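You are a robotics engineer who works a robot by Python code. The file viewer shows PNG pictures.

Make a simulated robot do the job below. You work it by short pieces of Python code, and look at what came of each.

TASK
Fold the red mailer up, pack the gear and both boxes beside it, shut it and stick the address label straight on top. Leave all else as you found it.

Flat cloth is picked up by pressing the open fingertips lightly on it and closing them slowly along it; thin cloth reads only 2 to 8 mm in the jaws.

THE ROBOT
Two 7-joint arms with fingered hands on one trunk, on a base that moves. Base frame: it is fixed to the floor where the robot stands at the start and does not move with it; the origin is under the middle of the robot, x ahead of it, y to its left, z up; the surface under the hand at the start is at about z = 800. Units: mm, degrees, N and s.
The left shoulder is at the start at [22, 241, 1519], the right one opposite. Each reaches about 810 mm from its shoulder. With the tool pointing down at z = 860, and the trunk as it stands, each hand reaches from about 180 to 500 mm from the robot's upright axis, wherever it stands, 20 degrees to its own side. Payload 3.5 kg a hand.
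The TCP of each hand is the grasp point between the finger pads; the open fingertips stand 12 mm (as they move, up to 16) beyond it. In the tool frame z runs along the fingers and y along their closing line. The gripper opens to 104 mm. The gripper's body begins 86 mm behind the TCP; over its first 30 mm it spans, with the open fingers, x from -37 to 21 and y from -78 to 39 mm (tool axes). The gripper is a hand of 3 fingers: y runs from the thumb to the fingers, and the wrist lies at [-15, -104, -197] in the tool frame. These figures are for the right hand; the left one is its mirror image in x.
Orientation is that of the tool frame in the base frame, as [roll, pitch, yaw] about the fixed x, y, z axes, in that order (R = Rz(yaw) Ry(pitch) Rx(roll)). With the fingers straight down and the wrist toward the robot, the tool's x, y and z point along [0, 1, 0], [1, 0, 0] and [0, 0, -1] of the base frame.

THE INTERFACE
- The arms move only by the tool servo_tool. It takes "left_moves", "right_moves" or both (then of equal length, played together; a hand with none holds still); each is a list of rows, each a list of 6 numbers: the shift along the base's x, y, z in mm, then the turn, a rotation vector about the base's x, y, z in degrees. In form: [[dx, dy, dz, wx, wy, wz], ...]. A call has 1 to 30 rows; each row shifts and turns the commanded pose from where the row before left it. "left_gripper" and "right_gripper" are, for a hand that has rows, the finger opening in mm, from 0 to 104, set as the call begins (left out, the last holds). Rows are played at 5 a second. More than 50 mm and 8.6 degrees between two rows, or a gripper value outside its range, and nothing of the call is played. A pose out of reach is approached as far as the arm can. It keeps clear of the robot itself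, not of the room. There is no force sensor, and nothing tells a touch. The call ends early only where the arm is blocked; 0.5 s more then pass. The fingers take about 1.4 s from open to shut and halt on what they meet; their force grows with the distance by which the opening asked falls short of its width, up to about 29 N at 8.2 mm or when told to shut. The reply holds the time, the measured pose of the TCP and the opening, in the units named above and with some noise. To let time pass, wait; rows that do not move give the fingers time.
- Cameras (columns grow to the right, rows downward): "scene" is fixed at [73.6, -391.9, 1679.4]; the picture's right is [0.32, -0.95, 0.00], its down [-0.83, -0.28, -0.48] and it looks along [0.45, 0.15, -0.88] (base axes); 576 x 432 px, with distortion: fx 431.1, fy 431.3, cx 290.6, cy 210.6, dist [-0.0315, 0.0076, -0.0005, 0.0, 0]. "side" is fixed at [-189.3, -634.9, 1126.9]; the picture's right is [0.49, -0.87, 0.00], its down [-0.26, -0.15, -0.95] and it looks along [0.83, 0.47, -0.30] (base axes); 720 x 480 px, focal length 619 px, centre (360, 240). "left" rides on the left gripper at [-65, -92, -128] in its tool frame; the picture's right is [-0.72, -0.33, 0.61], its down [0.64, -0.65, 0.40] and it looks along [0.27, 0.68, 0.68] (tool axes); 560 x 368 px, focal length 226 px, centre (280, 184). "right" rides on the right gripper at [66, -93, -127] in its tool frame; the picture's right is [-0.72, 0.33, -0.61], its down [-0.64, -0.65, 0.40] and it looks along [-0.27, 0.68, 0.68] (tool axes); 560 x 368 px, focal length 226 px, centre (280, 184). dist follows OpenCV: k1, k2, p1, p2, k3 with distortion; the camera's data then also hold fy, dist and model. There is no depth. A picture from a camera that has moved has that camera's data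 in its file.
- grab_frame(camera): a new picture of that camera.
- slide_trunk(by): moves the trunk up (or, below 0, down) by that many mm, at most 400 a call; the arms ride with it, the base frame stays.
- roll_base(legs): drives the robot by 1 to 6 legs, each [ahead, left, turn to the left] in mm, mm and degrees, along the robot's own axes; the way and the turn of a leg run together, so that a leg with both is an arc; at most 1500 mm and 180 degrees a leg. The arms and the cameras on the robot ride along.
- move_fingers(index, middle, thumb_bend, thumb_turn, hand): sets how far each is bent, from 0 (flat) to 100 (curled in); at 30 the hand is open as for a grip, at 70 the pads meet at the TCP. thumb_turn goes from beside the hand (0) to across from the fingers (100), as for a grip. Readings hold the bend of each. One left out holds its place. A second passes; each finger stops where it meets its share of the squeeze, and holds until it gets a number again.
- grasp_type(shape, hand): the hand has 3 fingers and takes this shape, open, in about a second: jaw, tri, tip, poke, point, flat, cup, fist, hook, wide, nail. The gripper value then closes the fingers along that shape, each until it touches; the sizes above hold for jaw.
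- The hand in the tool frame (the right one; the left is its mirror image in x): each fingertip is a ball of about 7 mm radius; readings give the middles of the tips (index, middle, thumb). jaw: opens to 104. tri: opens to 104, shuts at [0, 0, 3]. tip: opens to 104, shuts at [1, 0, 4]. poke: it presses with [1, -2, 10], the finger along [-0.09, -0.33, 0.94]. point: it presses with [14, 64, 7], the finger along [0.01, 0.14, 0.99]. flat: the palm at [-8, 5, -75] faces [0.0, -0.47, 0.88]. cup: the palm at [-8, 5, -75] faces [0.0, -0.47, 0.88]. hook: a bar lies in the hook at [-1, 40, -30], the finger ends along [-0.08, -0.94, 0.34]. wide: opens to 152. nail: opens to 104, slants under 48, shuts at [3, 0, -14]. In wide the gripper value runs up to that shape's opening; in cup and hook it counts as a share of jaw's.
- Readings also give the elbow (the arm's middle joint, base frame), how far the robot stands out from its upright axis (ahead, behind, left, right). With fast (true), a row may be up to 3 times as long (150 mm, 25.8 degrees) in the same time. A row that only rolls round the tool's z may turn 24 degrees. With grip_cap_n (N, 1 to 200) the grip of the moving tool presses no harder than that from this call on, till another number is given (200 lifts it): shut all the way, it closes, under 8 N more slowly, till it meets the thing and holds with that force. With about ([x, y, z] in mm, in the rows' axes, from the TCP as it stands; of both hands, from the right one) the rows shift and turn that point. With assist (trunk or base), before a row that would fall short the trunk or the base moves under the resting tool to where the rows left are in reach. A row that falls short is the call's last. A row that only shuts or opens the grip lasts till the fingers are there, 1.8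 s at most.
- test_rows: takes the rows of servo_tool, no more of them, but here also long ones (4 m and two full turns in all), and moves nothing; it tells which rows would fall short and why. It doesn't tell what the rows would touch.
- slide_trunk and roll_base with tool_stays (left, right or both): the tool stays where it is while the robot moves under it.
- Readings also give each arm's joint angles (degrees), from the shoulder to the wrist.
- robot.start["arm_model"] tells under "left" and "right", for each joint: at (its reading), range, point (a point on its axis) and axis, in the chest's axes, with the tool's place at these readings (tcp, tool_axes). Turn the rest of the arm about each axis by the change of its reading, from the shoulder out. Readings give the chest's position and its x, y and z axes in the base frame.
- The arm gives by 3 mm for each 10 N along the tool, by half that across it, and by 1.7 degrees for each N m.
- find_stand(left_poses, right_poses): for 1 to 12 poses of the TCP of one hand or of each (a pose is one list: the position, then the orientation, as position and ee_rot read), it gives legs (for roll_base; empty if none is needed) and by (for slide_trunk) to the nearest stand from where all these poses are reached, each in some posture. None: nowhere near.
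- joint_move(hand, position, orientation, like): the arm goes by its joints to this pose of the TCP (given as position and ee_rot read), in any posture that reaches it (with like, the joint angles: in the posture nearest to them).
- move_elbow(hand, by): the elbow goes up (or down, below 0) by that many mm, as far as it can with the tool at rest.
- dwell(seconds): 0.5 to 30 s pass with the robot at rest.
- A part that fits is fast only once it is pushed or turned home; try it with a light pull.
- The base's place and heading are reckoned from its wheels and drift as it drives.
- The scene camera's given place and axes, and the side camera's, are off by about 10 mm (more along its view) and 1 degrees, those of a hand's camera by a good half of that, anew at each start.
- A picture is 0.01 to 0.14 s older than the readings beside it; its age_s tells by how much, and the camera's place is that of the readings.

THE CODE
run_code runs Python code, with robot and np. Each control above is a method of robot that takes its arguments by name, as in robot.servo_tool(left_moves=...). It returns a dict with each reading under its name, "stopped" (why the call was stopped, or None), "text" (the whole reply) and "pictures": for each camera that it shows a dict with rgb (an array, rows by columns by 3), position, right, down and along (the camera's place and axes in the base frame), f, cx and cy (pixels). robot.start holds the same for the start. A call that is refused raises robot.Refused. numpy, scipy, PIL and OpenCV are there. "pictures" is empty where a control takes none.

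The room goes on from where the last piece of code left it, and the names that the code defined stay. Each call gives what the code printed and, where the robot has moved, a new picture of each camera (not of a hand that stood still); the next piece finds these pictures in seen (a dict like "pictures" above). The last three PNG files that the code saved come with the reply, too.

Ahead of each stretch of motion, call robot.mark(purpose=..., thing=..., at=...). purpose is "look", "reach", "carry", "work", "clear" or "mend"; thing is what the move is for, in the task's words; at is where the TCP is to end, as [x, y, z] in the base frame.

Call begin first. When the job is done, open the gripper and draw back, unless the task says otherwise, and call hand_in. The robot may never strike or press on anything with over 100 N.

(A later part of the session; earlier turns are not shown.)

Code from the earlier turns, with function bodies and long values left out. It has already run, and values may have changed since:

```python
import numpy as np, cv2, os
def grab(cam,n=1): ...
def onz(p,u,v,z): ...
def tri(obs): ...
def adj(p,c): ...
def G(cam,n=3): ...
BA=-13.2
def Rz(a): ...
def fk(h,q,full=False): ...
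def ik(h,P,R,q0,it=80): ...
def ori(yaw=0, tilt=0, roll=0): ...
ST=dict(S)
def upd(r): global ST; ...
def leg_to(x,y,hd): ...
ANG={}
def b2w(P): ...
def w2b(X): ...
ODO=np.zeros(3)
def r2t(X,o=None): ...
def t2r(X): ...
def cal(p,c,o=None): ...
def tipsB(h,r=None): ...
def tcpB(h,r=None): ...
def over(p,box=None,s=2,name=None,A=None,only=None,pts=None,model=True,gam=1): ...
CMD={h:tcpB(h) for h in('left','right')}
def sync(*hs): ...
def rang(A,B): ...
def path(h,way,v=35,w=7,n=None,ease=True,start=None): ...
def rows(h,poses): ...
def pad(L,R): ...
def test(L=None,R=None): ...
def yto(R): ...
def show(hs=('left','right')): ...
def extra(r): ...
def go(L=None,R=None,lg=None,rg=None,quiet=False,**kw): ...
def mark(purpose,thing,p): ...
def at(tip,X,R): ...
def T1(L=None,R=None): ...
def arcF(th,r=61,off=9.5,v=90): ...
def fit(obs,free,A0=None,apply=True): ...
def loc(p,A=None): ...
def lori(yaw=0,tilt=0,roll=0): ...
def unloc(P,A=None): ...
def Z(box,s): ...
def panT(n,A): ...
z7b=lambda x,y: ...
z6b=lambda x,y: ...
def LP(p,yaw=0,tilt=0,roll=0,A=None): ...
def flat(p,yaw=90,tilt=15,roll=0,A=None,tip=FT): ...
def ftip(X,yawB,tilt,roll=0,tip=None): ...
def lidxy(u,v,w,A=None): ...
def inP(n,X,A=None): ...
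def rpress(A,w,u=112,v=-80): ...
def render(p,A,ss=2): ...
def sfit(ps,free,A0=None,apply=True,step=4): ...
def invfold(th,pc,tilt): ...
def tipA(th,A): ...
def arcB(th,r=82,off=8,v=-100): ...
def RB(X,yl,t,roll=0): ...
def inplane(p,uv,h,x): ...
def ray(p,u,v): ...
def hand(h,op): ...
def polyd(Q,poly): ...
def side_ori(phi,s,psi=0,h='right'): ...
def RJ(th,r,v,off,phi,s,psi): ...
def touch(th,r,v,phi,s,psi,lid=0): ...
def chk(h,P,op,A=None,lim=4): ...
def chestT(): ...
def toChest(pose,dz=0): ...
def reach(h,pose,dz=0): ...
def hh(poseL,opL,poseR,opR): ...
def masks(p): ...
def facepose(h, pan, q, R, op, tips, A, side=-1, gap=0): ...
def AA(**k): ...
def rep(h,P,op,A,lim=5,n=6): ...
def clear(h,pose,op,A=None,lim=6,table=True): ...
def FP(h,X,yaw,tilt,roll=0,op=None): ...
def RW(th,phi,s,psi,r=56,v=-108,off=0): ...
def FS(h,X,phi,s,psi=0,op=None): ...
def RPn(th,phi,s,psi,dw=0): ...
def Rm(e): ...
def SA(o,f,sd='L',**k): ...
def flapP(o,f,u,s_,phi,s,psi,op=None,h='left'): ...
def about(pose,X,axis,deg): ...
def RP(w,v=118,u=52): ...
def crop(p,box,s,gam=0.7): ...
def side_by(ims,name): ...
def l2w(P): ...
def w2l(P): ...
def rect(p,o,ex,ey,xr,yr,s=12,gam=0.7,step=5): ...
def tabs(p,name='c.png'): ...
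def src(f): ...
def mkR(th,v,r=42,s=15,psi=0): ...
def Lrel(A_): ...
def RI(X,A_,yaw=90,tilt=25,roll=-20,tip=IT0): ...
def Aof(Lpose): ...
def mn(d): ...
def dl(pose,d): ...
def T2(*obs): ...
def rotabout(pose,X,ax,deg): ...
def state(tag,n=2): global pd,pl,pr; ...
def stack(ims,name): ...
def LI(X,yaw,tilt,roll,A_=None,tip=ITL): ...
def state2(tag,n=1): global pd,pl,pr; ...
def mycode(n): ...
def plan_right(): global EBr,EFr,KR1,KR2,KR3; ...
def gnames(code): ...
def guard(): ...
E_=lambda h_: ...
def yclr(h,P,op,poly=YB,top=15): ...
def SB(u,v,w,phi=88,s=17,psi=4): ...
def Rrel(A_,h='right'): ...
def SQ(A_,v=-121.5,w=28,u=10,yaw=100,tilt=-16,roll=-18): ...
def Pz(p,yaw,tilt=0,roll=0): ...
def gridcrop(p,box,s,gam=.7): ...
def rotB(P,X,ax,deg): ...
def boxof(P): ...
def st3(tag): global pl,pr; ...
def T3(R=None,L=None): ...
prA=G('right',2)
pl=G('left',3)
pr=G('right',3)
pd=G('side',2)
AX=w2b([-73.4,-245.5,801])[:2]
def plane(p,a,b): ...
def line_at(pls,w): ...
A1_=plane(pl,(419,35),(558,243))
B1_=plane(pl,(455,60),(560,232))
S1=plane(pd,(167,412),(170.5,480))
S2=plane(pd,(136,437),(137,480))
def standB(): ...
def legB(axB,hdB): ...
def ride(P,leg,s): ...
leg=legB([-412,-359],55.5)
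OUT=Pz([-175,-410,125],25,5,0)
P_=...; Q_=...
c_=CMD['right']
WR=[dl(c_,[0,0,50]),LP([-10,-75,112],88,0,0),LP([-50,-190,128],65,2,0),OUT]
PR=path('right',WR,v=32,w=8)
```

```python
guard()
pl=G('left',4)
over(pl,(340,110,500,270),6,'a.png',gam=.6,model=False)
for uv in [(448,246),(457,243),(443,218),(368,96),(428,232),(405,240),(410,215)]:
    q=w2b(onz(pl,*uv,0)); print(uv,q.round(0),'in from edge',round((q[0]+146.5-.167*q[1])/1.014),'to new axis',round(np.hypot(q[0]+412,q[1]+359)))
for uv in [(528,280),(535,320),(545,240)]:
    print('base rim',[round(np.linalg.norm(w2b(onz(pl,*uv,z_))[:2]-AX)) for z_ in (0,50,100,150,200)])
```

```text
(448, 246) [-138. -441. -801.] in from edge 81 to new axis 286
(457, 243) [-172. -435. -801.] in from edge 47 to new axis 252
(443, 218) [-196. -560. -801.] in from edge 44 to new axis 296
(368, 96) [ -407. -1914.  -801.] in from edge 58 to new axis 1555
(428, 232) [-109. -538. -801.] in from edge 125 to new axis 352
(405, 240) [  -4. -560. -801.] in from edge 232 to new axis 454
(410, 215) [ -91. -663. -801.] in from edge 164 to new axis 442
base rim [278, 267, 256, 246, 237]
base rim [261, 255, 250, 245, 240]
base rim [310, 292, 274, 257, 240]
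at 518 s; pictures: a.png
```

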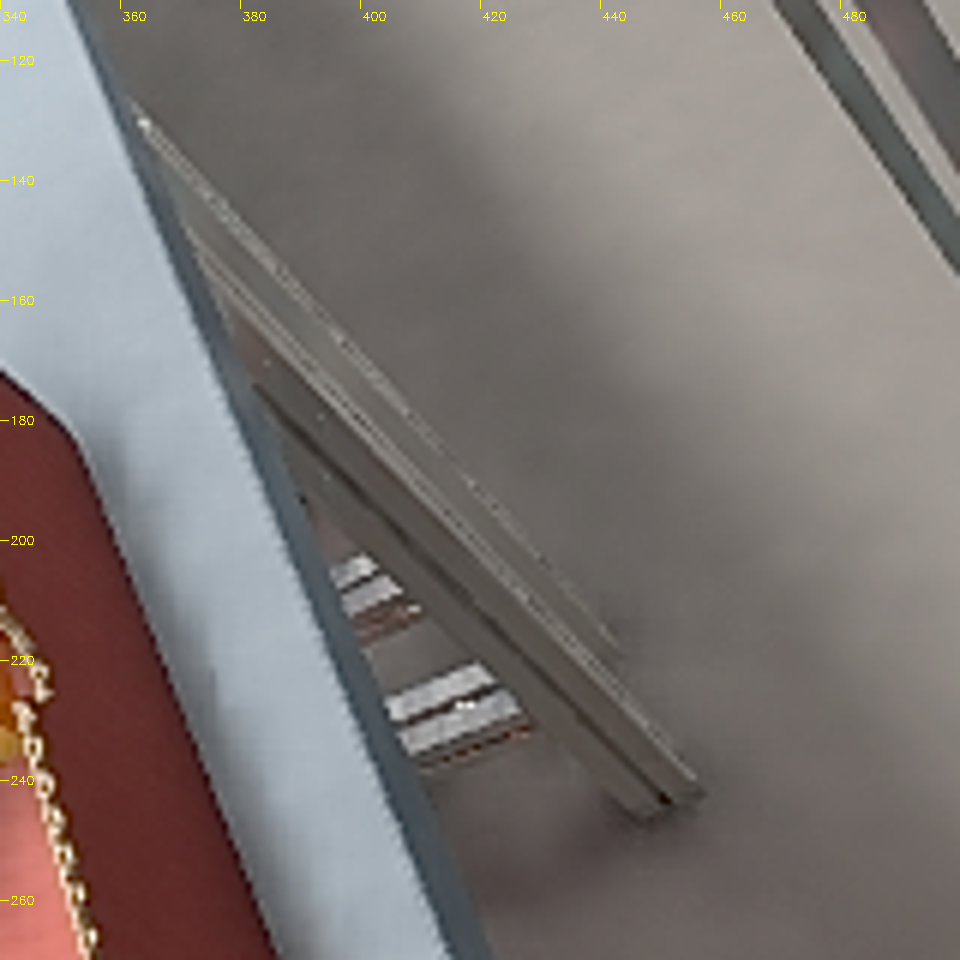

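```python
guard()
leg=legB([-403,-298],52); print(leg)
OUT=Pz([-190,-430,125],15,5,0)
for s in (0,.25,.5,.75,1):
    P_,ax1=ride(OUT,leg,s); Q_,_=ride(CMD['left'],leg,s)
    print(s,ax1.round(0),'edge',round((-146.5+.167*ax1[1]-ax1[0])/1.014),'leg',round(np.hypot(ax1[0]+176,ax1[1]+432)),'R',P_[0].round(0),list(clear('right',P_,54,lim=90,table=False).items())[:1],'L',Q_[0].round(0),list(clear('left',Q_,10,lim=90,table=False).items())[:1])
c_=CMD['right']
WR=[dl(c_,[0,0,50]),LP([-10,-75,112],88,0,0),LP([-55,-195,128],60,2,0),OUT]
PR=path('right',WR,v=34,w=8); t=T1(R=PR); print(len(PR),t)
if 'every row' in t:
    mark('clear','yellow box',OUT[0]); go(R=[dl(c_,[0,0,-1])],rg=55,grip_cap_n=200,quiet=True); go(R=PR)
    ps=G('scene',2); pr=G('right',2); pl=G('left',2); pd=G('side',2)
    sfit([ps,pd],['du','dv','yaw'],step=2)
    over(ps,(240,180,576,432),3,'a.png',gam=.8,model=False); over(pr,None,1.8,'b.png',gam=.7)
```

```text
[-113.70475791340185, -279.6021037497075, 51.4]
0 [-424.   -7.] edge 273 leg 492 R [-190. -430.  125.] [] L [-122.   -5.  175.] [('tT-F', 85.2)]
0.25 [-444.  -80.] edge 280 leg 443 R [-121. -440.  125.] [] L [-150.  -10.  175.] []
0.5 [-447. -155.] edge 271 leg 387 R [ -52. -435.  125.] [] L [-175.  -22.  175.] []
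0.75 [-433. -229.] edge 245 leg 328 R [  14. -414.  125.] [] L [-198.  -39.  175.] []
1 [-403. -298.] edge 204 leg 264 R [  74. -379.  125.] [('i-dR', 67.3)] L [-216.  -60.  175.] []
15 every row is in reach
right tcp [-191.41 -430.69  124.1 ] ytr [14.8  5.2 -0. ] err [-1.41 -0.69 -0.9 ] 0.28 open 56.2 q [-34.7, 13.7, 50.8, 130.7, 66.0, -74.7, -39.8]
   tips [[-158.5, -415.4, 123.1], [-154.9, -432.2, 123.5], [-226.1, -439.6, 117.8]] tool [[6.4, 35.5, 4.2], [-10.8, 34.7, 3.8], [0.2, -36.2, 3.0]] [48.0, 49.0, 48.0, 100.0]
chest [-399.27   -9.11  485.5 ] pitch 4.0 t 522.7
{'du': -42.6, 'dv': -83.0, 'yaw': -4.4} cost 925 -> 826
at 523 s; pictures: scene, right, side, a.png, b.png
```

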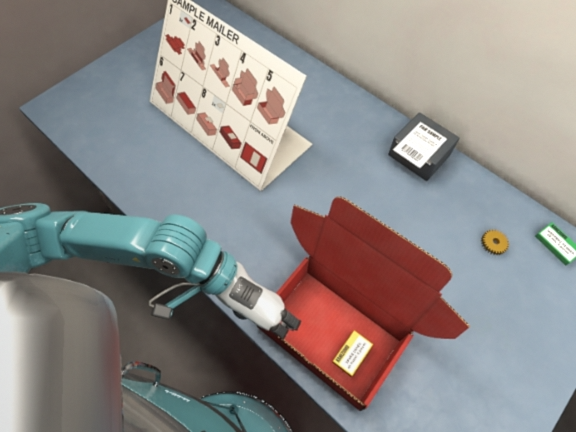

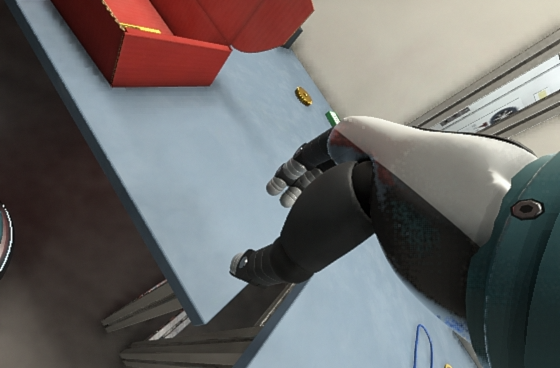

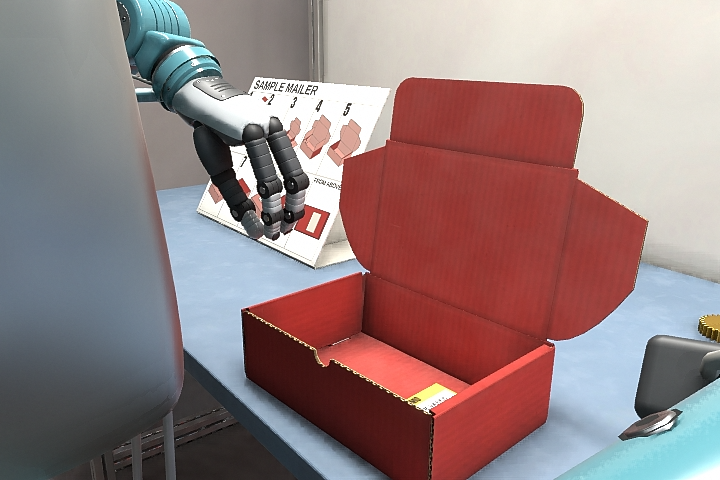

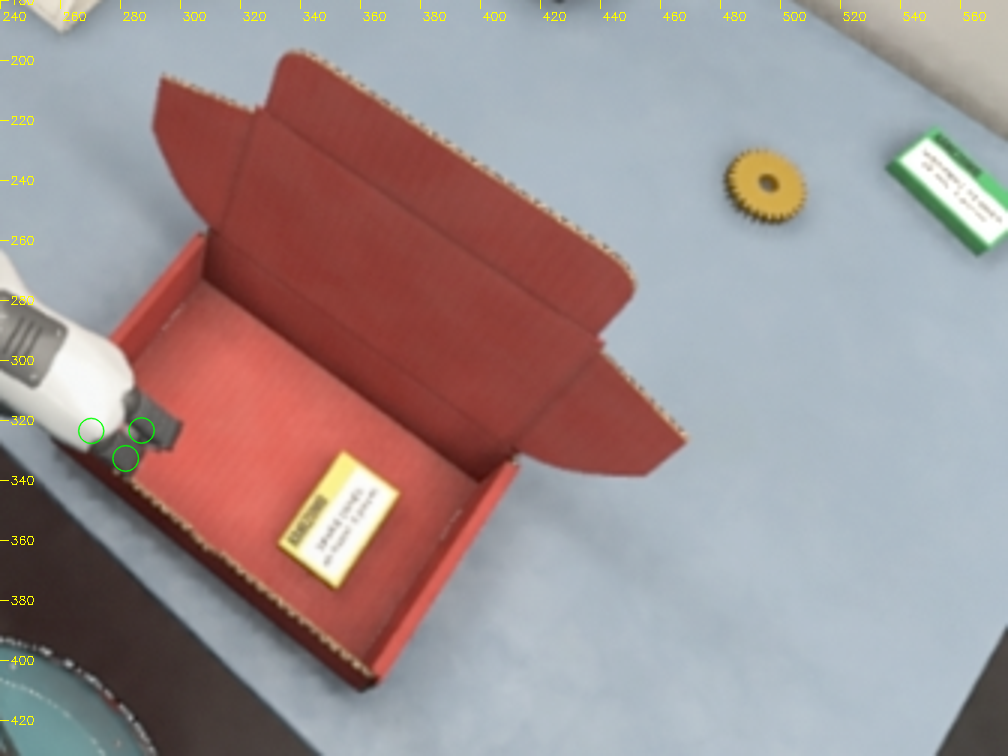

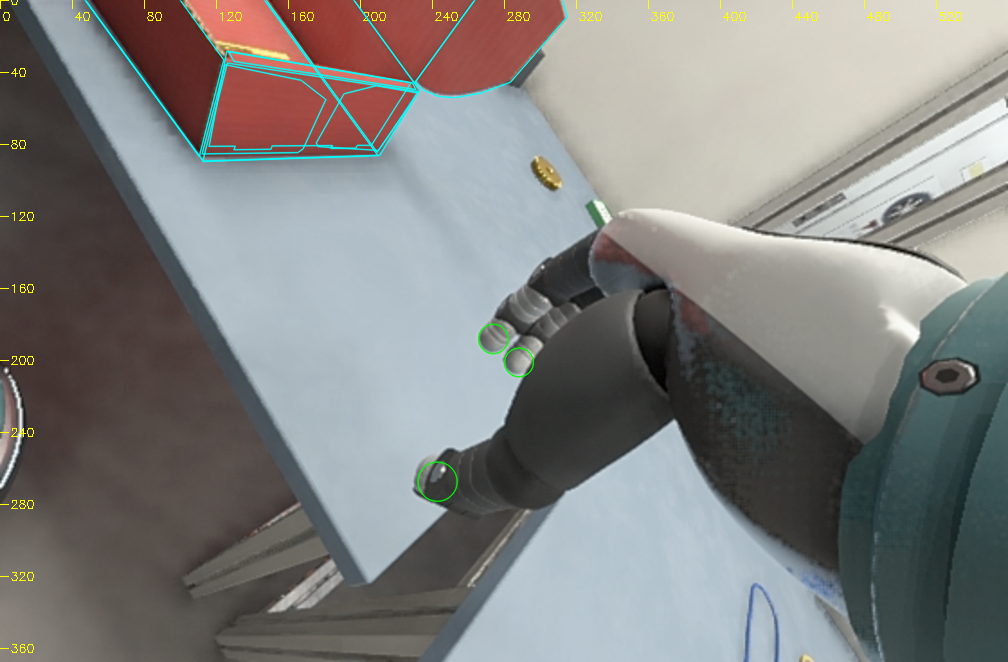

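```python
guard()
ps_ref=G('scene',4); pd_ref=G('side',3); pr_ref=pr
legs_=[w2b(onz(pr,*uv,0)) for uv in [(101,320),(106,332)]]; print([q.round(0) for q in legs_],[round(np.hypot(q[0]+403,q[1]+298)) for q in legs_])
print('corner',w2b(onz(pr,205,323,800)).round(0))
X_,e_=tri([(pr,303.5,95.5),(ps_ref,496,241)]); print('gear',w2b(X_).round(1),e_,w2b(onz(ps_ref,496,241,814)).round(1))
if min(np.hypot(q[0]+403,q[1]+298) for q in legs_)>252:
    Pend,_=ride(OUT,leg,1); mark('reach','gear',Pend[0])
    r=upd(robot.roll_base(legs=[leg])); print(r['stopped']); extra(r); sync(); show(); print(standB(),ST['stands out'])
    ps=G('scene',3); pr=G('right',3); pl=G('left',3)
    over(ps,None,1.8,'a.png',gam=.8); over(pr,None,1.8,'b.png',gam=.7,pts=[np.array([343,-291,13])]); over(pl,None,1.8,'c.png',gam=.7)
```

```text
[array([-178., -430., -801.]), array([-188., -471., -801.])] [261, 276]
corner [-223. -478.   -1.]
gear [ 346.6 -290.4    6.6] [array([0.6, 0.2]), array([-1., -0.])] [ 343.4 -291.1   13. ]
None
left tcp [-215.65  -63.73  177.4 ] ytr [-33.52  15.04   5.07] err [0. 0. 0.] 0.0 open 9.0 q [34.2, 37.0, -57.3, 129.9, -124.1, 56.7, 164.1]
   tips [[-208.1, -75.0, 176.5], [-198.1, -60.8, 177.4], [-225.9, -56.9, 170.8]] tool [[-5.6, 11.9, 3.6], [11.8, 12.6, 4.4], [-0.2, -13.6, 3.2]] [66.0, 66.0, 66.0, 100.0]
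right tcp [  71.41 -384.14  125.7 ] ytr [66.4  5.2  0. ] err [0. 0. 0.] 0.0 open 56.2 q [-34.7, 13.8, 50.7, 130.7, 66.0, -74.8, -39.8]
   tips [[79.8, -348.8, 124.7], [95.3, -356.5, 125.1], [56.9, -416.9, 119.4]] tool [[6.4, 35.5, 4.2], [-10.8, 34.7, 3.8], [0.2, -36.2, 3.0]] [48.0, 49.0, 48.0, 100.0]
chest [-389.48 -283.84  486.2 ] pitch 3.2 t 525.5
(array([-405.46, -305.46]), np.float64(51.900000000000006)) [344.0, 240.0, 476.0, 522.0]
at 526 s; pictures: scene, right, left, side, a.png, b.png, c.png
```

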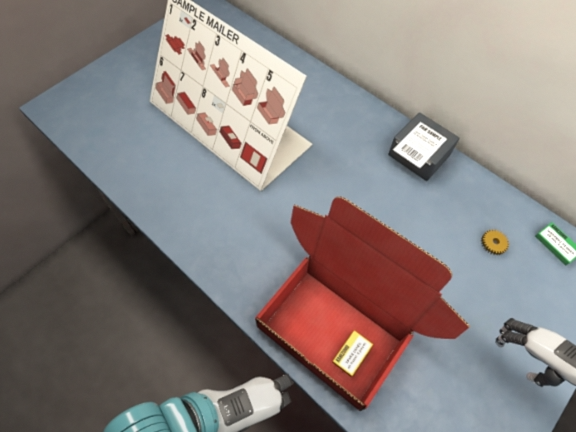

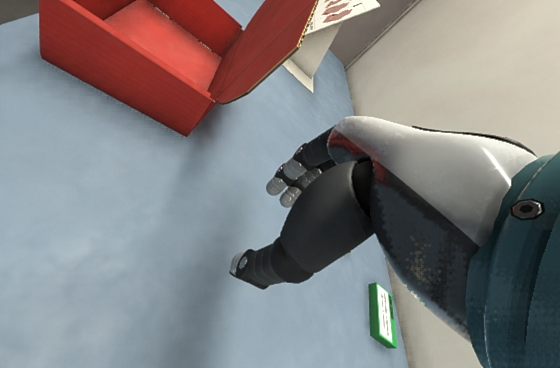

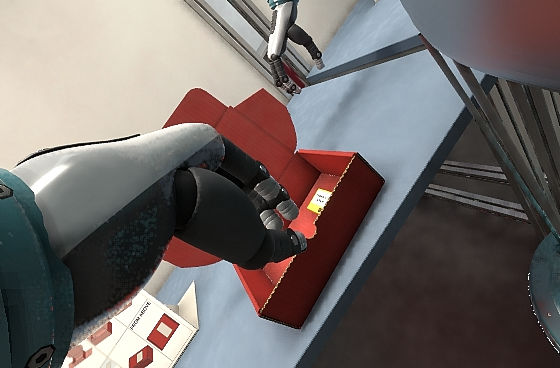

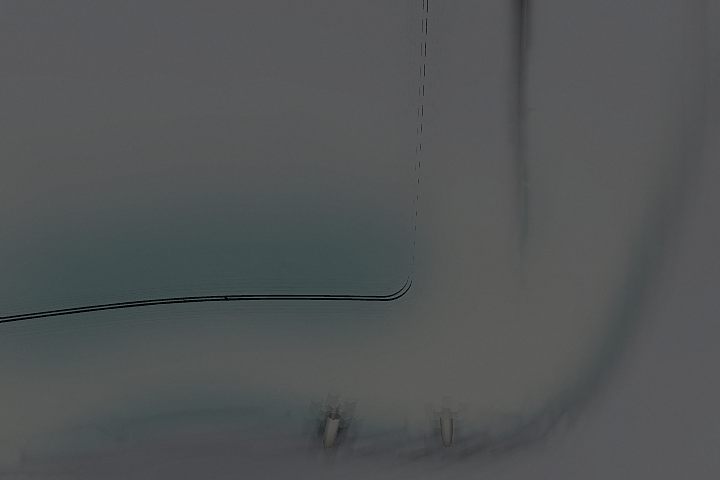

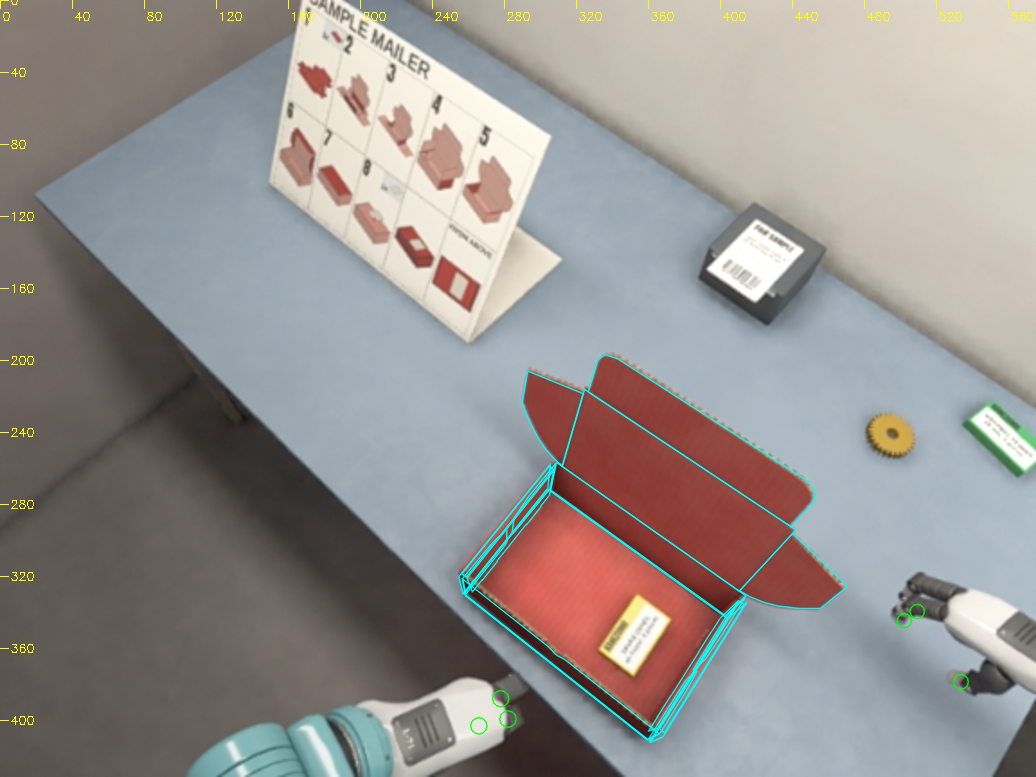

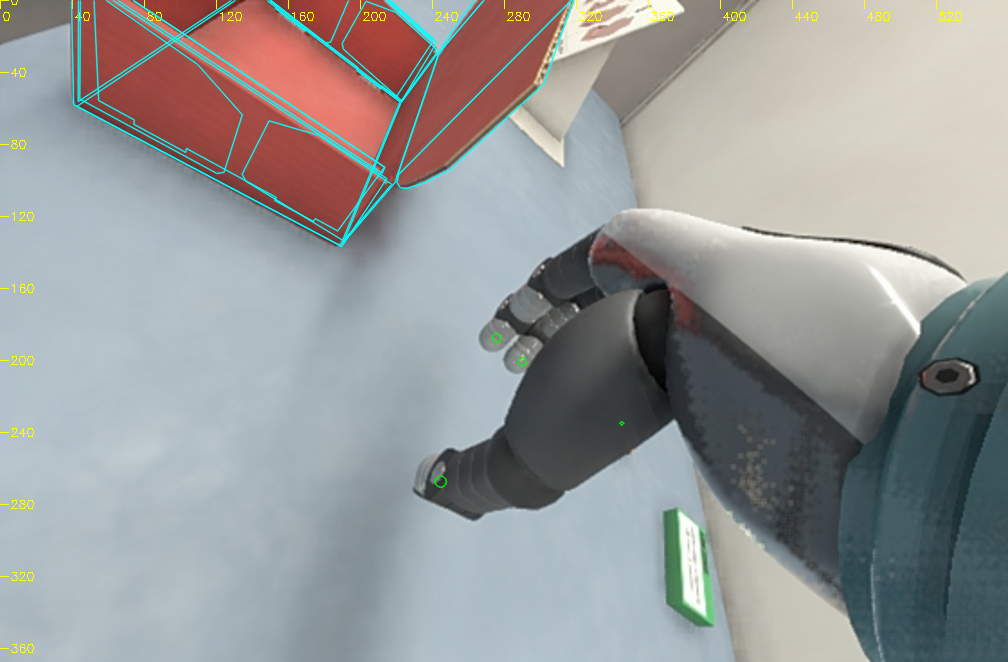

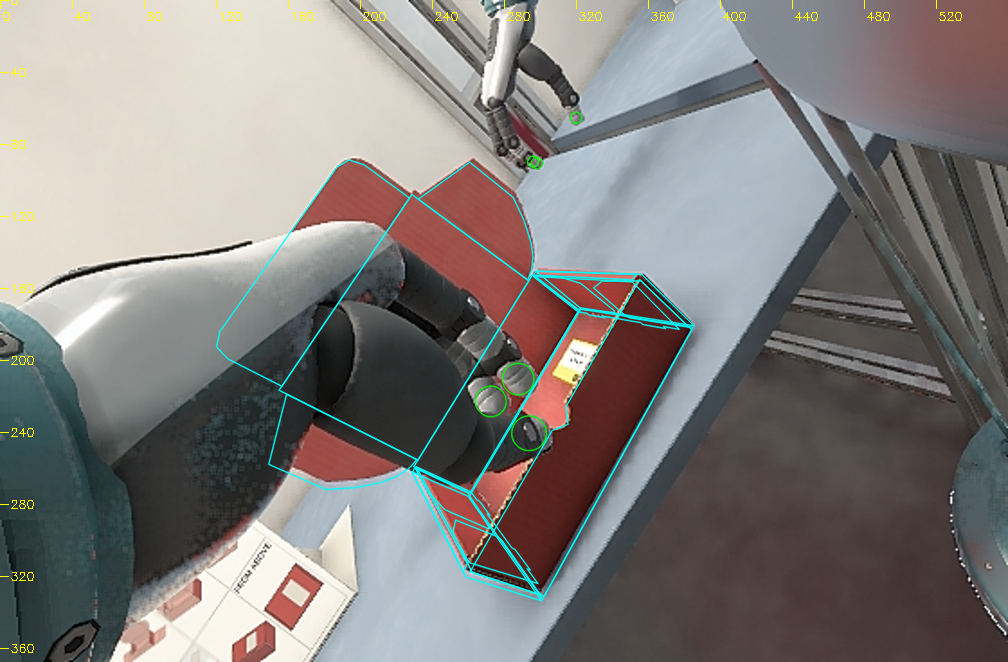

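```python
guard()
As=sfit([ps],['du','dv','yaw'],step=2,apply=False); Ah=sfit([pl,pr],['du','dv','yaw'],step=2,apply=False)
GE=np.array([344,-291,0.])
HG=Pz(GE+[0,0,58],42)
PR=path('right',[Pz([230,-345,112],52,3),HG],v=34,w=8); t=T1(R=PR+[Pz(GE+[0,0,10],42)]); print(len(PR),t,reach('right',Pz(GE+[0,0,10],42)))
chk('right',PR,82,lim=30)
if 'every row' in t:
    mark('reach','gear',HG[0]); go(R=PR,rg=84)
    print('elbow',w2b(r2t(ST['right_elbow'])).round(0))
    pr=G('right',3); ps=G('scene',2)
    ring=[GE+[29*np.cos(a),29*np.sin(a),13] for a in np.arange(0,6.28,.52)]
    GR=np.array([(464,-385,12),(415,-366,12),(382,-448,12),(430,-464,12)],float)
    over(pr,None,2,'a.png',gam=.8,pts=ring+list(GR),model=False)
```

```text
{'du': -41.3, 'dv': -81.8, 'yaw': -5.3} cost 77 -> 9
{'du': -41.1, 'dv': -85.5, 'yaw': -5.6} cost 382 -> 123
11 every row is in reach 543.1456513979027
right tcp [ 342.87 -292.12   56.7 ] ytr [42.1 -0.1  0.1] err [-1.13 -1.12 -1.3 ] 0.17 open 85.8 q [19.1, 35.3, 21.6, 65.2, 39.8, -60.1, -24.7]
   tips [[375.6, -254.6, 51.9], [387.1, -267.8, 52.4], [305.5, -325.3, 53.9]] tool [[5.9, 49.4, 4.7], [-11.6, 49.1, 4.2], [0.4, -50.0, 2.9]] [38.0, 38.0, 37.0, 98.0]
chest [-388.79 -285.01  486.  ] pitch 3.2 t 528.3
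elbow [  15. -462.  261.]
at 528 s; pictures: scene, right, side, a.png
```

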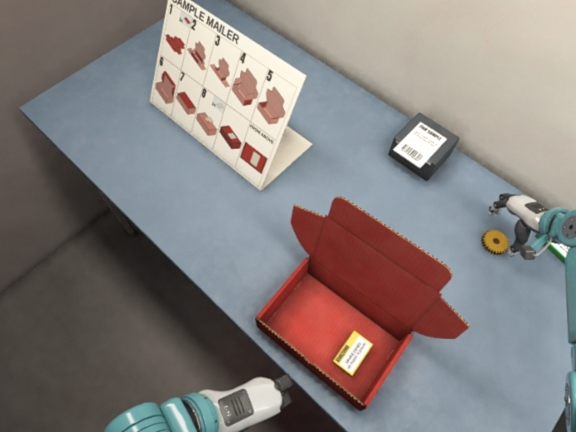

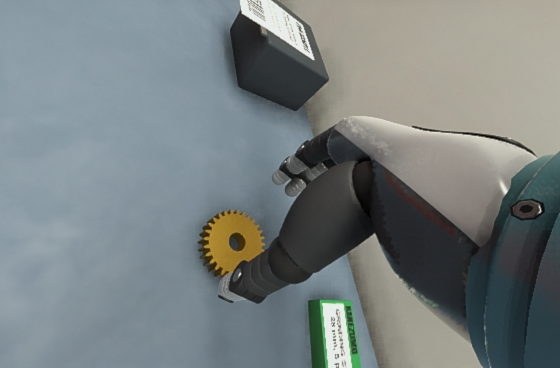

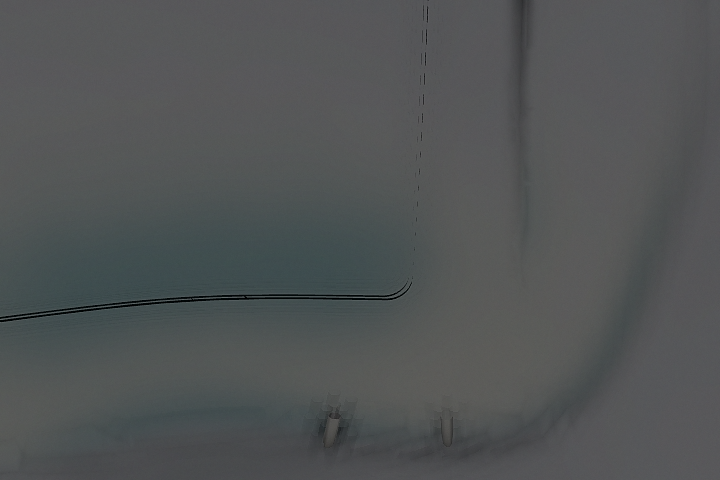

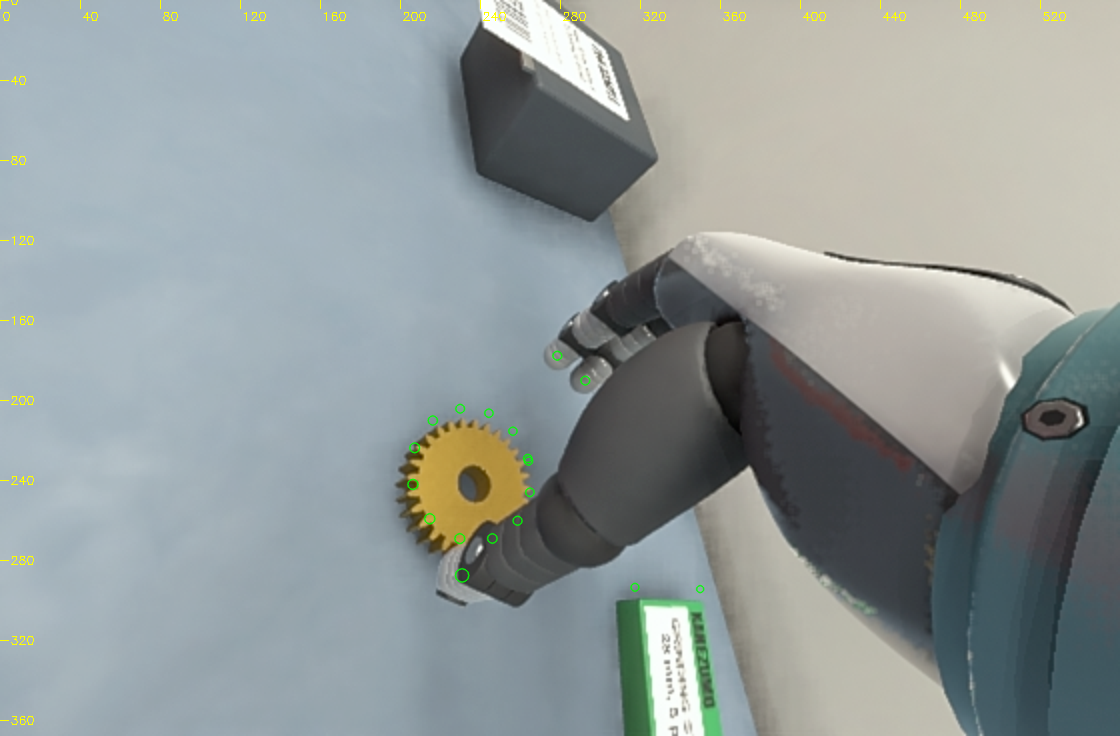

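```python
guard()
g_h=w2b(onz(pr,237,242,801+13)); print(g_h.round(1))
def set_odo(dB,dyaw=0.,about=None):
    # shift (and turn) the reported frame by dB in B; keeps CMD at the same physical pose
    old={h:(t2r(b2w(CMD[h][0])),Rz(-ODO[2])@CMD[h][1]) for h in CMD}
    about=np.zeros(3) if about is None else np.array(about,float)
    Xr=t2r(b2w(about)); ODO[2]+=dyaw
    d=b2w(about+np.r_[dB,0])-r2t(Xr); ODO[0]+=d[0]; ODO[1]+=d[1]
    for h in CMD: CMD[h]=(w2b(r2t(old[h][0])),Rz(ODO[2])@old[h][1])
set_odo([343.4-g_h[0],-291.1-g_h[1]]); print(ODO)
GE=np.array([343.4,-291.1,0])
R_=ori(42); GG=(GE+R_@[2,0,0]+[1,1,11.6],R_)
PR=path('right',[GG],n=5)
mark('reach','gear',GG[0]); go(R=PR,quiet=True)
go(R=[GG],rg=0,grip_cap_n=200)
pr=G('right',2); over(pr,(140,100,380,340),4,'a.png',gam=.8,model=False)
for X_,y_ in (([-22,32,14],85),([-22,32,14],75)): print(clear('right',LP(X_,y_,0,0),68,lim=12))
```

```text
[ 341.4 -296.5   13. ]
[3.15 4.81 0.  ]
right tcp [ 342.66 -287.95   11.  ] ytr [42.2 -0.1  0.1] err [-0.4   0.66 -0.6 ] 0.25 open 46.6 q [20.0, 33.4, 20.7, 56.3, 41.4, -52.5, -30.5]
   tips [[361.5, -262.6, 7.2], [372.9, -275.9, 6.8], [316.4, -310.9, 8.0]] tool [[6.1, 31.0, 3.8], [-11.4, 30.5, 4.1], [0.6, -34.9, 3.1]] [52.0, 51.0, 52.0, 100.0]
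chest [-388.74 -284.79  486.  ] pitch 3.2 t 532.0
{'iT-base': 1.7, 'mT-base': 1.7, 'tT-base': 2.7, 'iT-table': 4.3, 'mT-table': 4.3, 'tT-table': 5.3, 'i-base': 8.0, 'm-base': 8.0, 't-base': 8.3, 'i-table': 10.6, 'm-table': 10.6, 't-table': 10.9}
{'iT-base': 1.7, 'mT-base': 1.7, 'tT-base': 2.7, 'iT-table': 4.3, 'mT-table': 4.3, 'tT-table': 5.3, 'i-base': 8.0, 'm-base': 8.0, 't-base': 8.3, 'i-table': 10.6, 'm-table': 10.6, 't-table': 10.9}
at 532 s; pictures: scene, right, side, a.png
```

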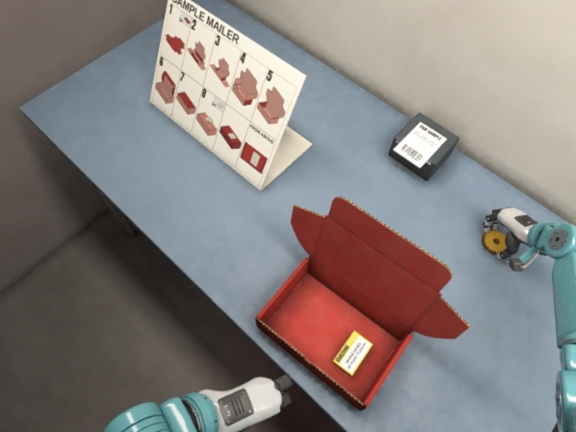

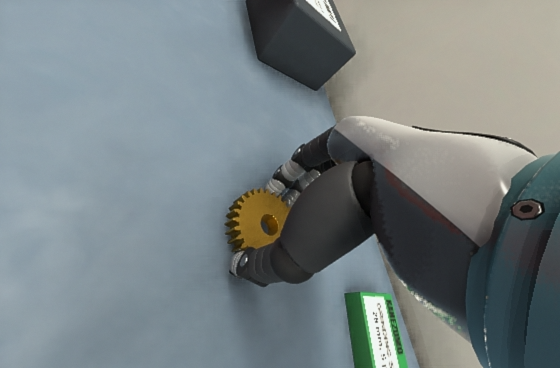

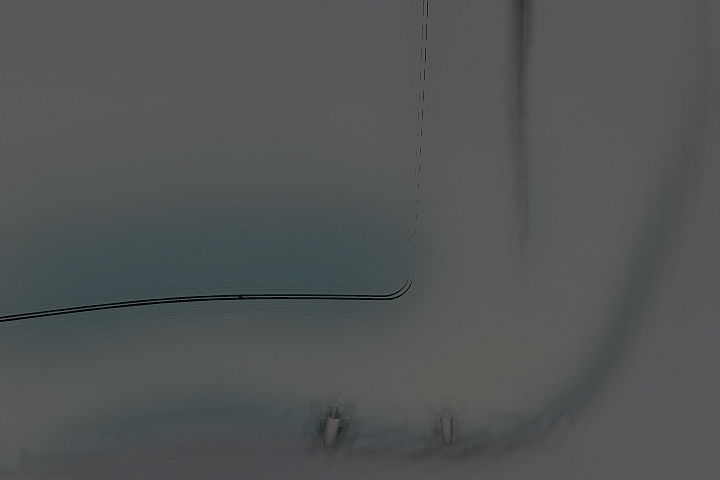

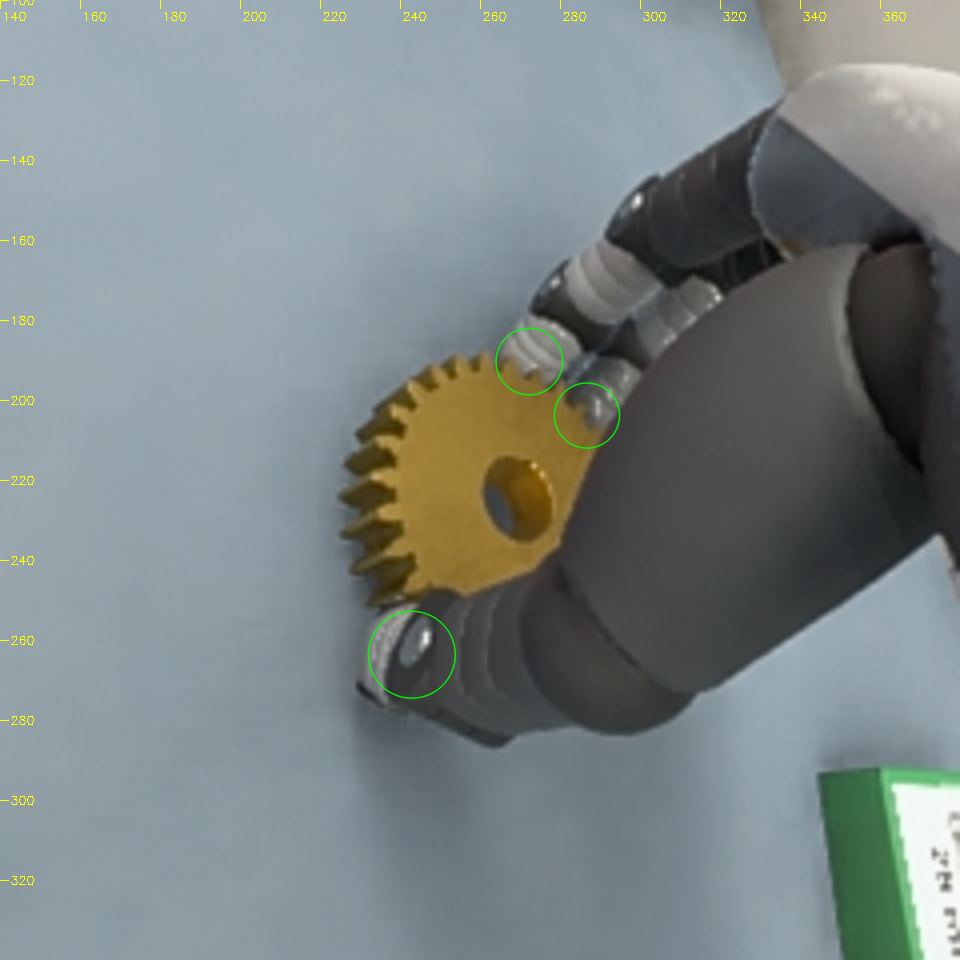

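```python
guard()
ANG.update(du=-41.8,dv=-82,yaw=-5.1)
GEARP=LP([-22,36,14.6],74,0,0)
WR=[(GG[0]+[-6,-3,30],GG[1]),Pz([210,-360,70],50),Pz([60,-372,92],62),Pz([-42,-310,108],70),LP([-18,-140,114],75,0,0),LP([-22,5,100],74,0,0),LP([-22,35,55],74,0,0),GEARP]
PR=path('right',WR,v=36,w=8)
for i,p_ in enumerate(PR): print(i,p_[0].round(0),unloc(p_[0]).round(0),round(reach('right',p_)),round(hh(tcpB('left'),10,p_,50)[1]),list(clear('right',p_,54,lim=30,table=False).items())[:2])
print(T1(R=PR))
```

```text
0 [ 340. -290.   35.] [ 398. -174.   35.] 524 452 []
1 [ 332. -294.   46.] [ 392. -178.   46.] 513 448 []
2 [ 317. -304.   53.] [ 378. -190.   53.] 498 442 []
3 [ 295. -320.   58.] [ 357. -207.   58.] 477 433 []
4 [ 267. -337.   62.] [ 330. -227.   62.] 452 423 []
5 [ 235. -353.   66.] [ 300. -245.   66.] 426 412 []
6 [ 204. -361.   71.] [ 270. -256.   71.] 401 399 []
7 [ 173. -365.   76.] [ 239. -263.   76.] 376 386 []
8 [ 138. -368.   81.] [ 205. -269.   81.] 349 373 []
9 [ 103. -371.   86.] [ 170. -275.   86.] 323 362 []
10 [  68. -372.   91.] [ 136. -279.   91.] 299 352 []
11 [  34. -367.   96.] [ 101. -277.   96.] 273 334 []
12 [  -0. -349.  101.] [  65. -263.  101.] 246 296 []
13 [ -30. -325.  106.] [  33. -241.  106.] 225 257 []
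14 [ -49. -299.  109.] [  12. -217.  109.] 212 224 []
15 [ -63. -266.  112.] [  -5. -185.  112.] 207 189 []
16 [ -72. -230.  114.] [ -17. -150.  114.] 212 158 [('mT-sR', 23.2), ('mT-iR', 23.6)]
17 [ -72. -196.  114.] [ -20. -116.  114.] 227 138 []
18 [ -70. -160.  112.] [-21. -80. 112.] 248 122 [('tT-sR', 23.0), ('tT-iR', 23.3)]
19 [ -68. -126.  109.] [-22. -47. 109.] 273 90 []
20 [-65. -97. 105.] [-22. -17. 105.] 296 64 []
21 [-63. -75. 100.] [-22.   5. 100.] 316 45 []
22 [-62. -56.  83.] [-22.  24.  83.] 341 31 []
23 [-61. -45.  58.] [-22.  35.  58.] 364 29 []
24 [-61. -44.  36.] [-22.  36.  36.] 379 33 [('iT-base', 23.7), ('mT-base', 23.7)]
25 [-61. -44.  15.] [-22.  36.  15.] 394 40 [('iT-base', 2.3), ('mT-base', 2.3)]
right hand would fall short: row 14, 15, 16, 17 (row 14: joint 4 at its end (1 is at the shoulder); short by 19.0 mm and 1.0 degrees; another posture of the arm reaches the last pose; with assist the robot looks for a place from which the rows are in reach)
at 532 s; pictures: scene, side
```

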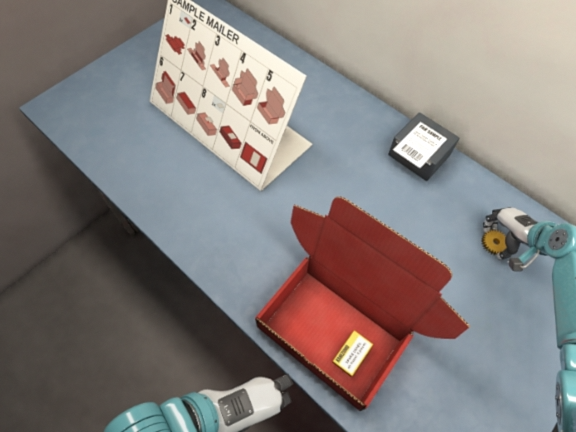

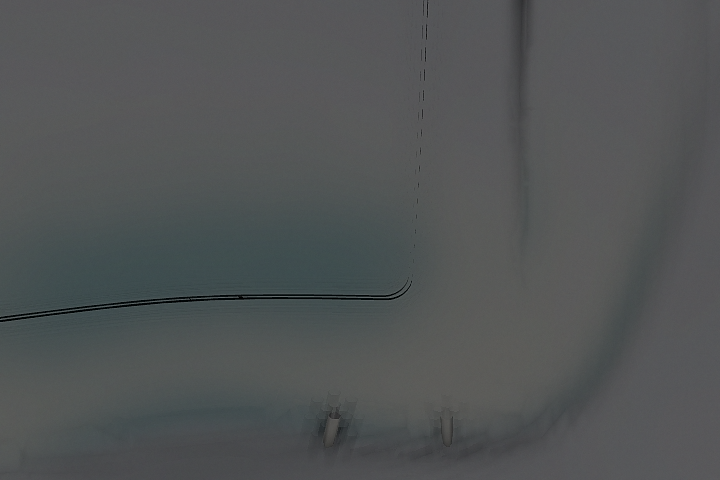

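```python
guard()
WR=[(GG[0]+[-6,-3,30],GG[1]),Pz([210,-360,68],50,6),Pz([60,-368,88],62,16),Pz([-38,-305,104],71,21),LP([-14,-140,114],77,17,0),LP([-20,5,100],78,3,0),LP([-22,35,55],78,0,0),LP([-22,36,14.6],78,0,0)]
GEARP=WR[-1]
PR=path('right',WR,v=36,w=8)
print([round(reach('right',p_)) for p_ in PR]); print(min(hh(tcpB('left'),10,p_,66)[1] for p_ in PR),hh(tcpB('left'),10,PR[-3],66)); chk('right',PR[3:-2],54,lim=14)
t=T1(R=PR); print(len(PR),t)
if 'every row' in t:
    mark('carry','gear',GEARP[0]); go(R=PR)
    print('elbow',w2b(r2t(ST['right_elbow'])).round(0),unloc(tipsB('right')).round(1))
    pr=G('right',2); ps=G('scene',2); pl=G('left',2); over(pr,None,1.8,'a.png',gam=.7)
```

```text
[524, 513, 497, 475, 450, 425, 401, 379, 357, 337, 321, 305, 286, 270, 256, 238, 231, 234, 248, 269, 292, 314, 341, 365, 380, 395]
37.0 ('i/cam', 37.0)
26 right hand would fall short: row 17 (row 17: joint 4 at its end (1 is at the shoulder); short by 23.0 mm and 1.0 degrees; another posture of the arm reaches the last pose; with assist the robot looks for a place from which the rows are in reach)
at 532 s; pictures: scene, side
```

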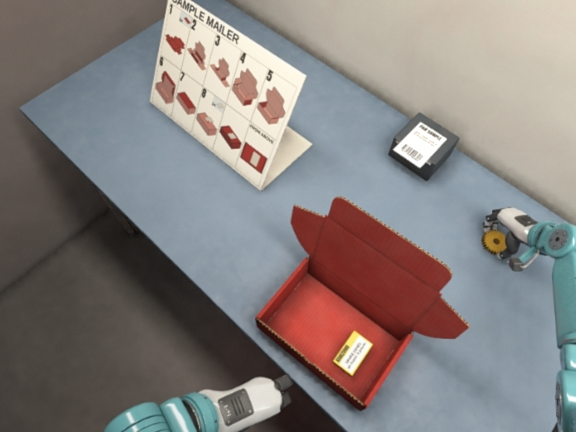

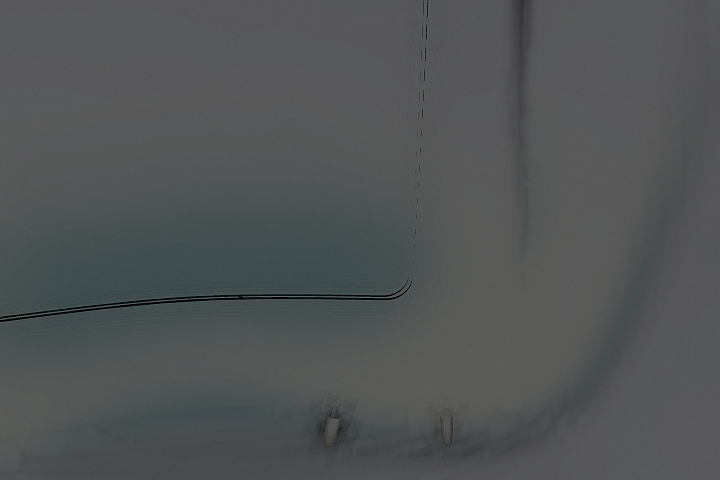

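```python
guard()
WR=[(GG[0]+[-6,-3,30],GG[1]),Pz([210,-360,70],50,8),Pz([60,-365,92],62,21),Pz([-36,-300,110],73,29),LP([-12,-130,120],80,29,0),LP([-18,0,104],79,10,0),LP([-22,34,56],78,1,0),LP([-22,36,14.6],78,0,0)]
GEARP=WR[-1]
PR=path('right',WR,v=36,w=8)
print([round(reach('right',p_)) for p_ in PR]); print(min(hh(tcpB('left'),10,p_,66)[1] for p_ in PR)); chk('right',PR[3:-2],54,lim=14)
t=T1(R=PR); print(len(PR),t)
if 'every row' in t:
    mark('carry','gear',GEARP[0]); go(R=PR)
    print('elbow',w2b(r2t(ST['right_elbow'])).round(0),unloc(tipsB('right')).round(1))
    pr=G('right',2); ps=G('scene',2); pl=G('left',2); over(pr,None,1.8,'a.png',gam=.7)
```

```text
[525, 513, 496, 474, 450, 425, 401, 380, 359, 341, 327, 316, 302, 289, 279, 265, 258, 254, 256, 268, 287, 307, 337, 363, 379, 395]
39.0
26 every row is in reach
right tcp [-61.21 -42.7   14.6 ] ytr [73.1  0.1  0.1] err [-0.7   1.49  0.  ] 0.24 open 44.7 q [4.8, 12.7, -26.8, 106.1, 6.3, -64.0, 9.2]
   tips [[-59.2, -11.9, 11.1], [-41.9, -16.5, 10.8], [-72.5, -77.4, 11.6]] tool [[7.0, 30.0, 3.6], [-10.9, 30.7, 3.8], [0.7, -36.5, 2.9]] [52.0, 52.0, 52.0, 100.0]
chest [-388.53 -285.67  485.7 ] pitch 3.2 t 537.7
elbow [-125. -422.  190.] [[-23.6  68.2  11.1]
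 [ -5.9  65.3  10.8]
 [-31.    1.8  11.6]]
at 538 s; pictures: scene, right, side, a.png
```

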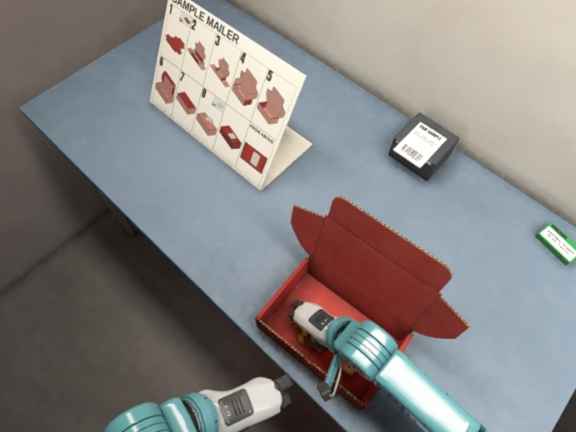

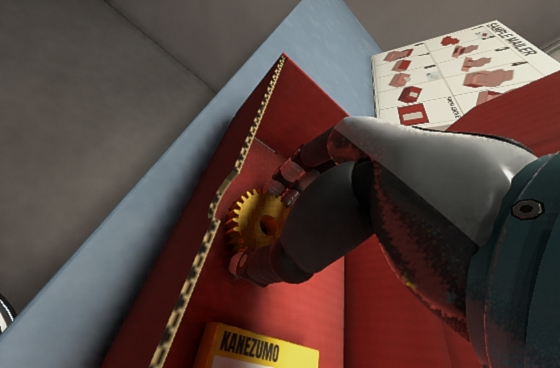

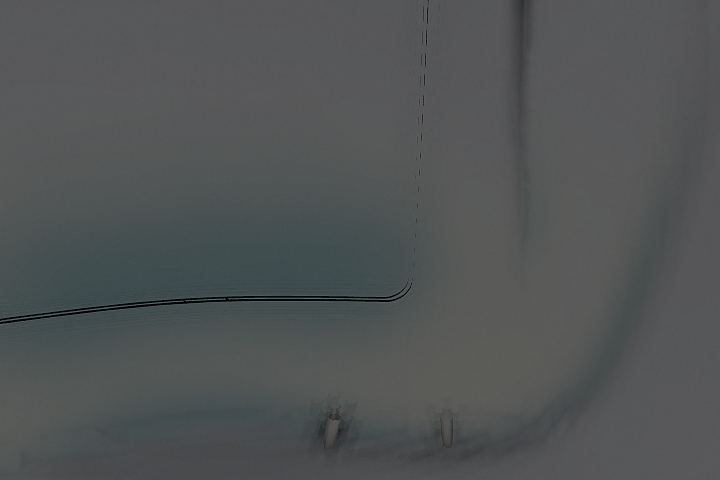

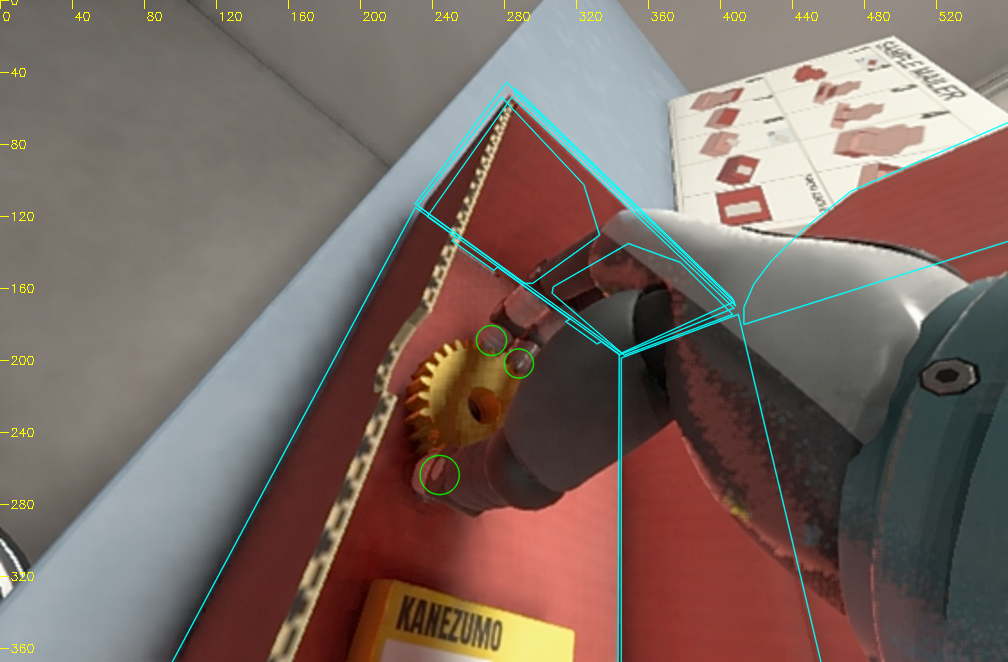

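```python
guard()
GC=GR.mean(0)*[1,1,0]; print(GC)
def wallclr(P,op,h='right'):
    S_=np.vstack(list(hand(h,op).values())); X=P[0]+S_[:,:3]@P[1].T
    return round(float((((537.5+.167*X[:,1])-X[:,0])/1.014-S_[:,3]).min()),1)
RG=ori(62,0,-13)
GGr=(GC+RG@[2,0,0]+[0,0,11.8],RG); HGr=(GGr[0]+[0,0,92],RG)
print(reach('right',HGr),reach('right',GGr,-85),wallclr(GGr,104),(GGr[0]+hand('right',96)['iT'][0,:3]@RG.T).round(1),(GGr[0]+hand('right',96)['mT'][0,:3]@RG.T).round(1),(GGr[0]+hand('right',96)['tT'][0,:3]@RG.T).round(1))
c_=CMD['right']
WR=[dl(c_,[0,0,42]),LP([-18,0,106],79,10,0),LP([-12,-130,124],80,29,0),Pz([-34,-305,118],73,29),Pz([80,-385,112],66,20,-3),Pz([260,-410,108],63,7,-9),HGr]
PR=path('right',WR,v=38,w=8); print(len(PR),T1(R=PR)); chk('right',PR[1:11],66,lim=14); chk('right',PR[11:],104,lim=30)
for du_ in (10,20,30): print(du_,round(reach('right',(HGr[0]+[du_,0,0],RG))),T1(R=PR+[(HGr[0]+[du_,0,0],RG)])[:100])
```

```text
[ 422.75 -415.75    0.  ]
567.9497295976157 570.2746629667149 9.9 [ 442.4 -363.9    6.6] [ 457.  -371.7   10.4] [ 395.2 -464.5    8.9]
26 every row is in reach
  0 [ -12. -331.  116.] {'mT-dR': 17.4, 'm-dR': 18.3}
  1 [  19. -356.  114.] {'i-dR': 24.1, 'iT-dR': 24.5}
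10 577 every row is in reach
20 587 right hand would fall short: row 27 (row 27: the arm is stretched; short by 6.0 mm and 0.0 degrees; 
30 596 right hand would fall short: row 27 (row 27: the arm is stretched; short by 16.0 mm and 0.0 degrees;
at 538 s; pictures: scene, side
```

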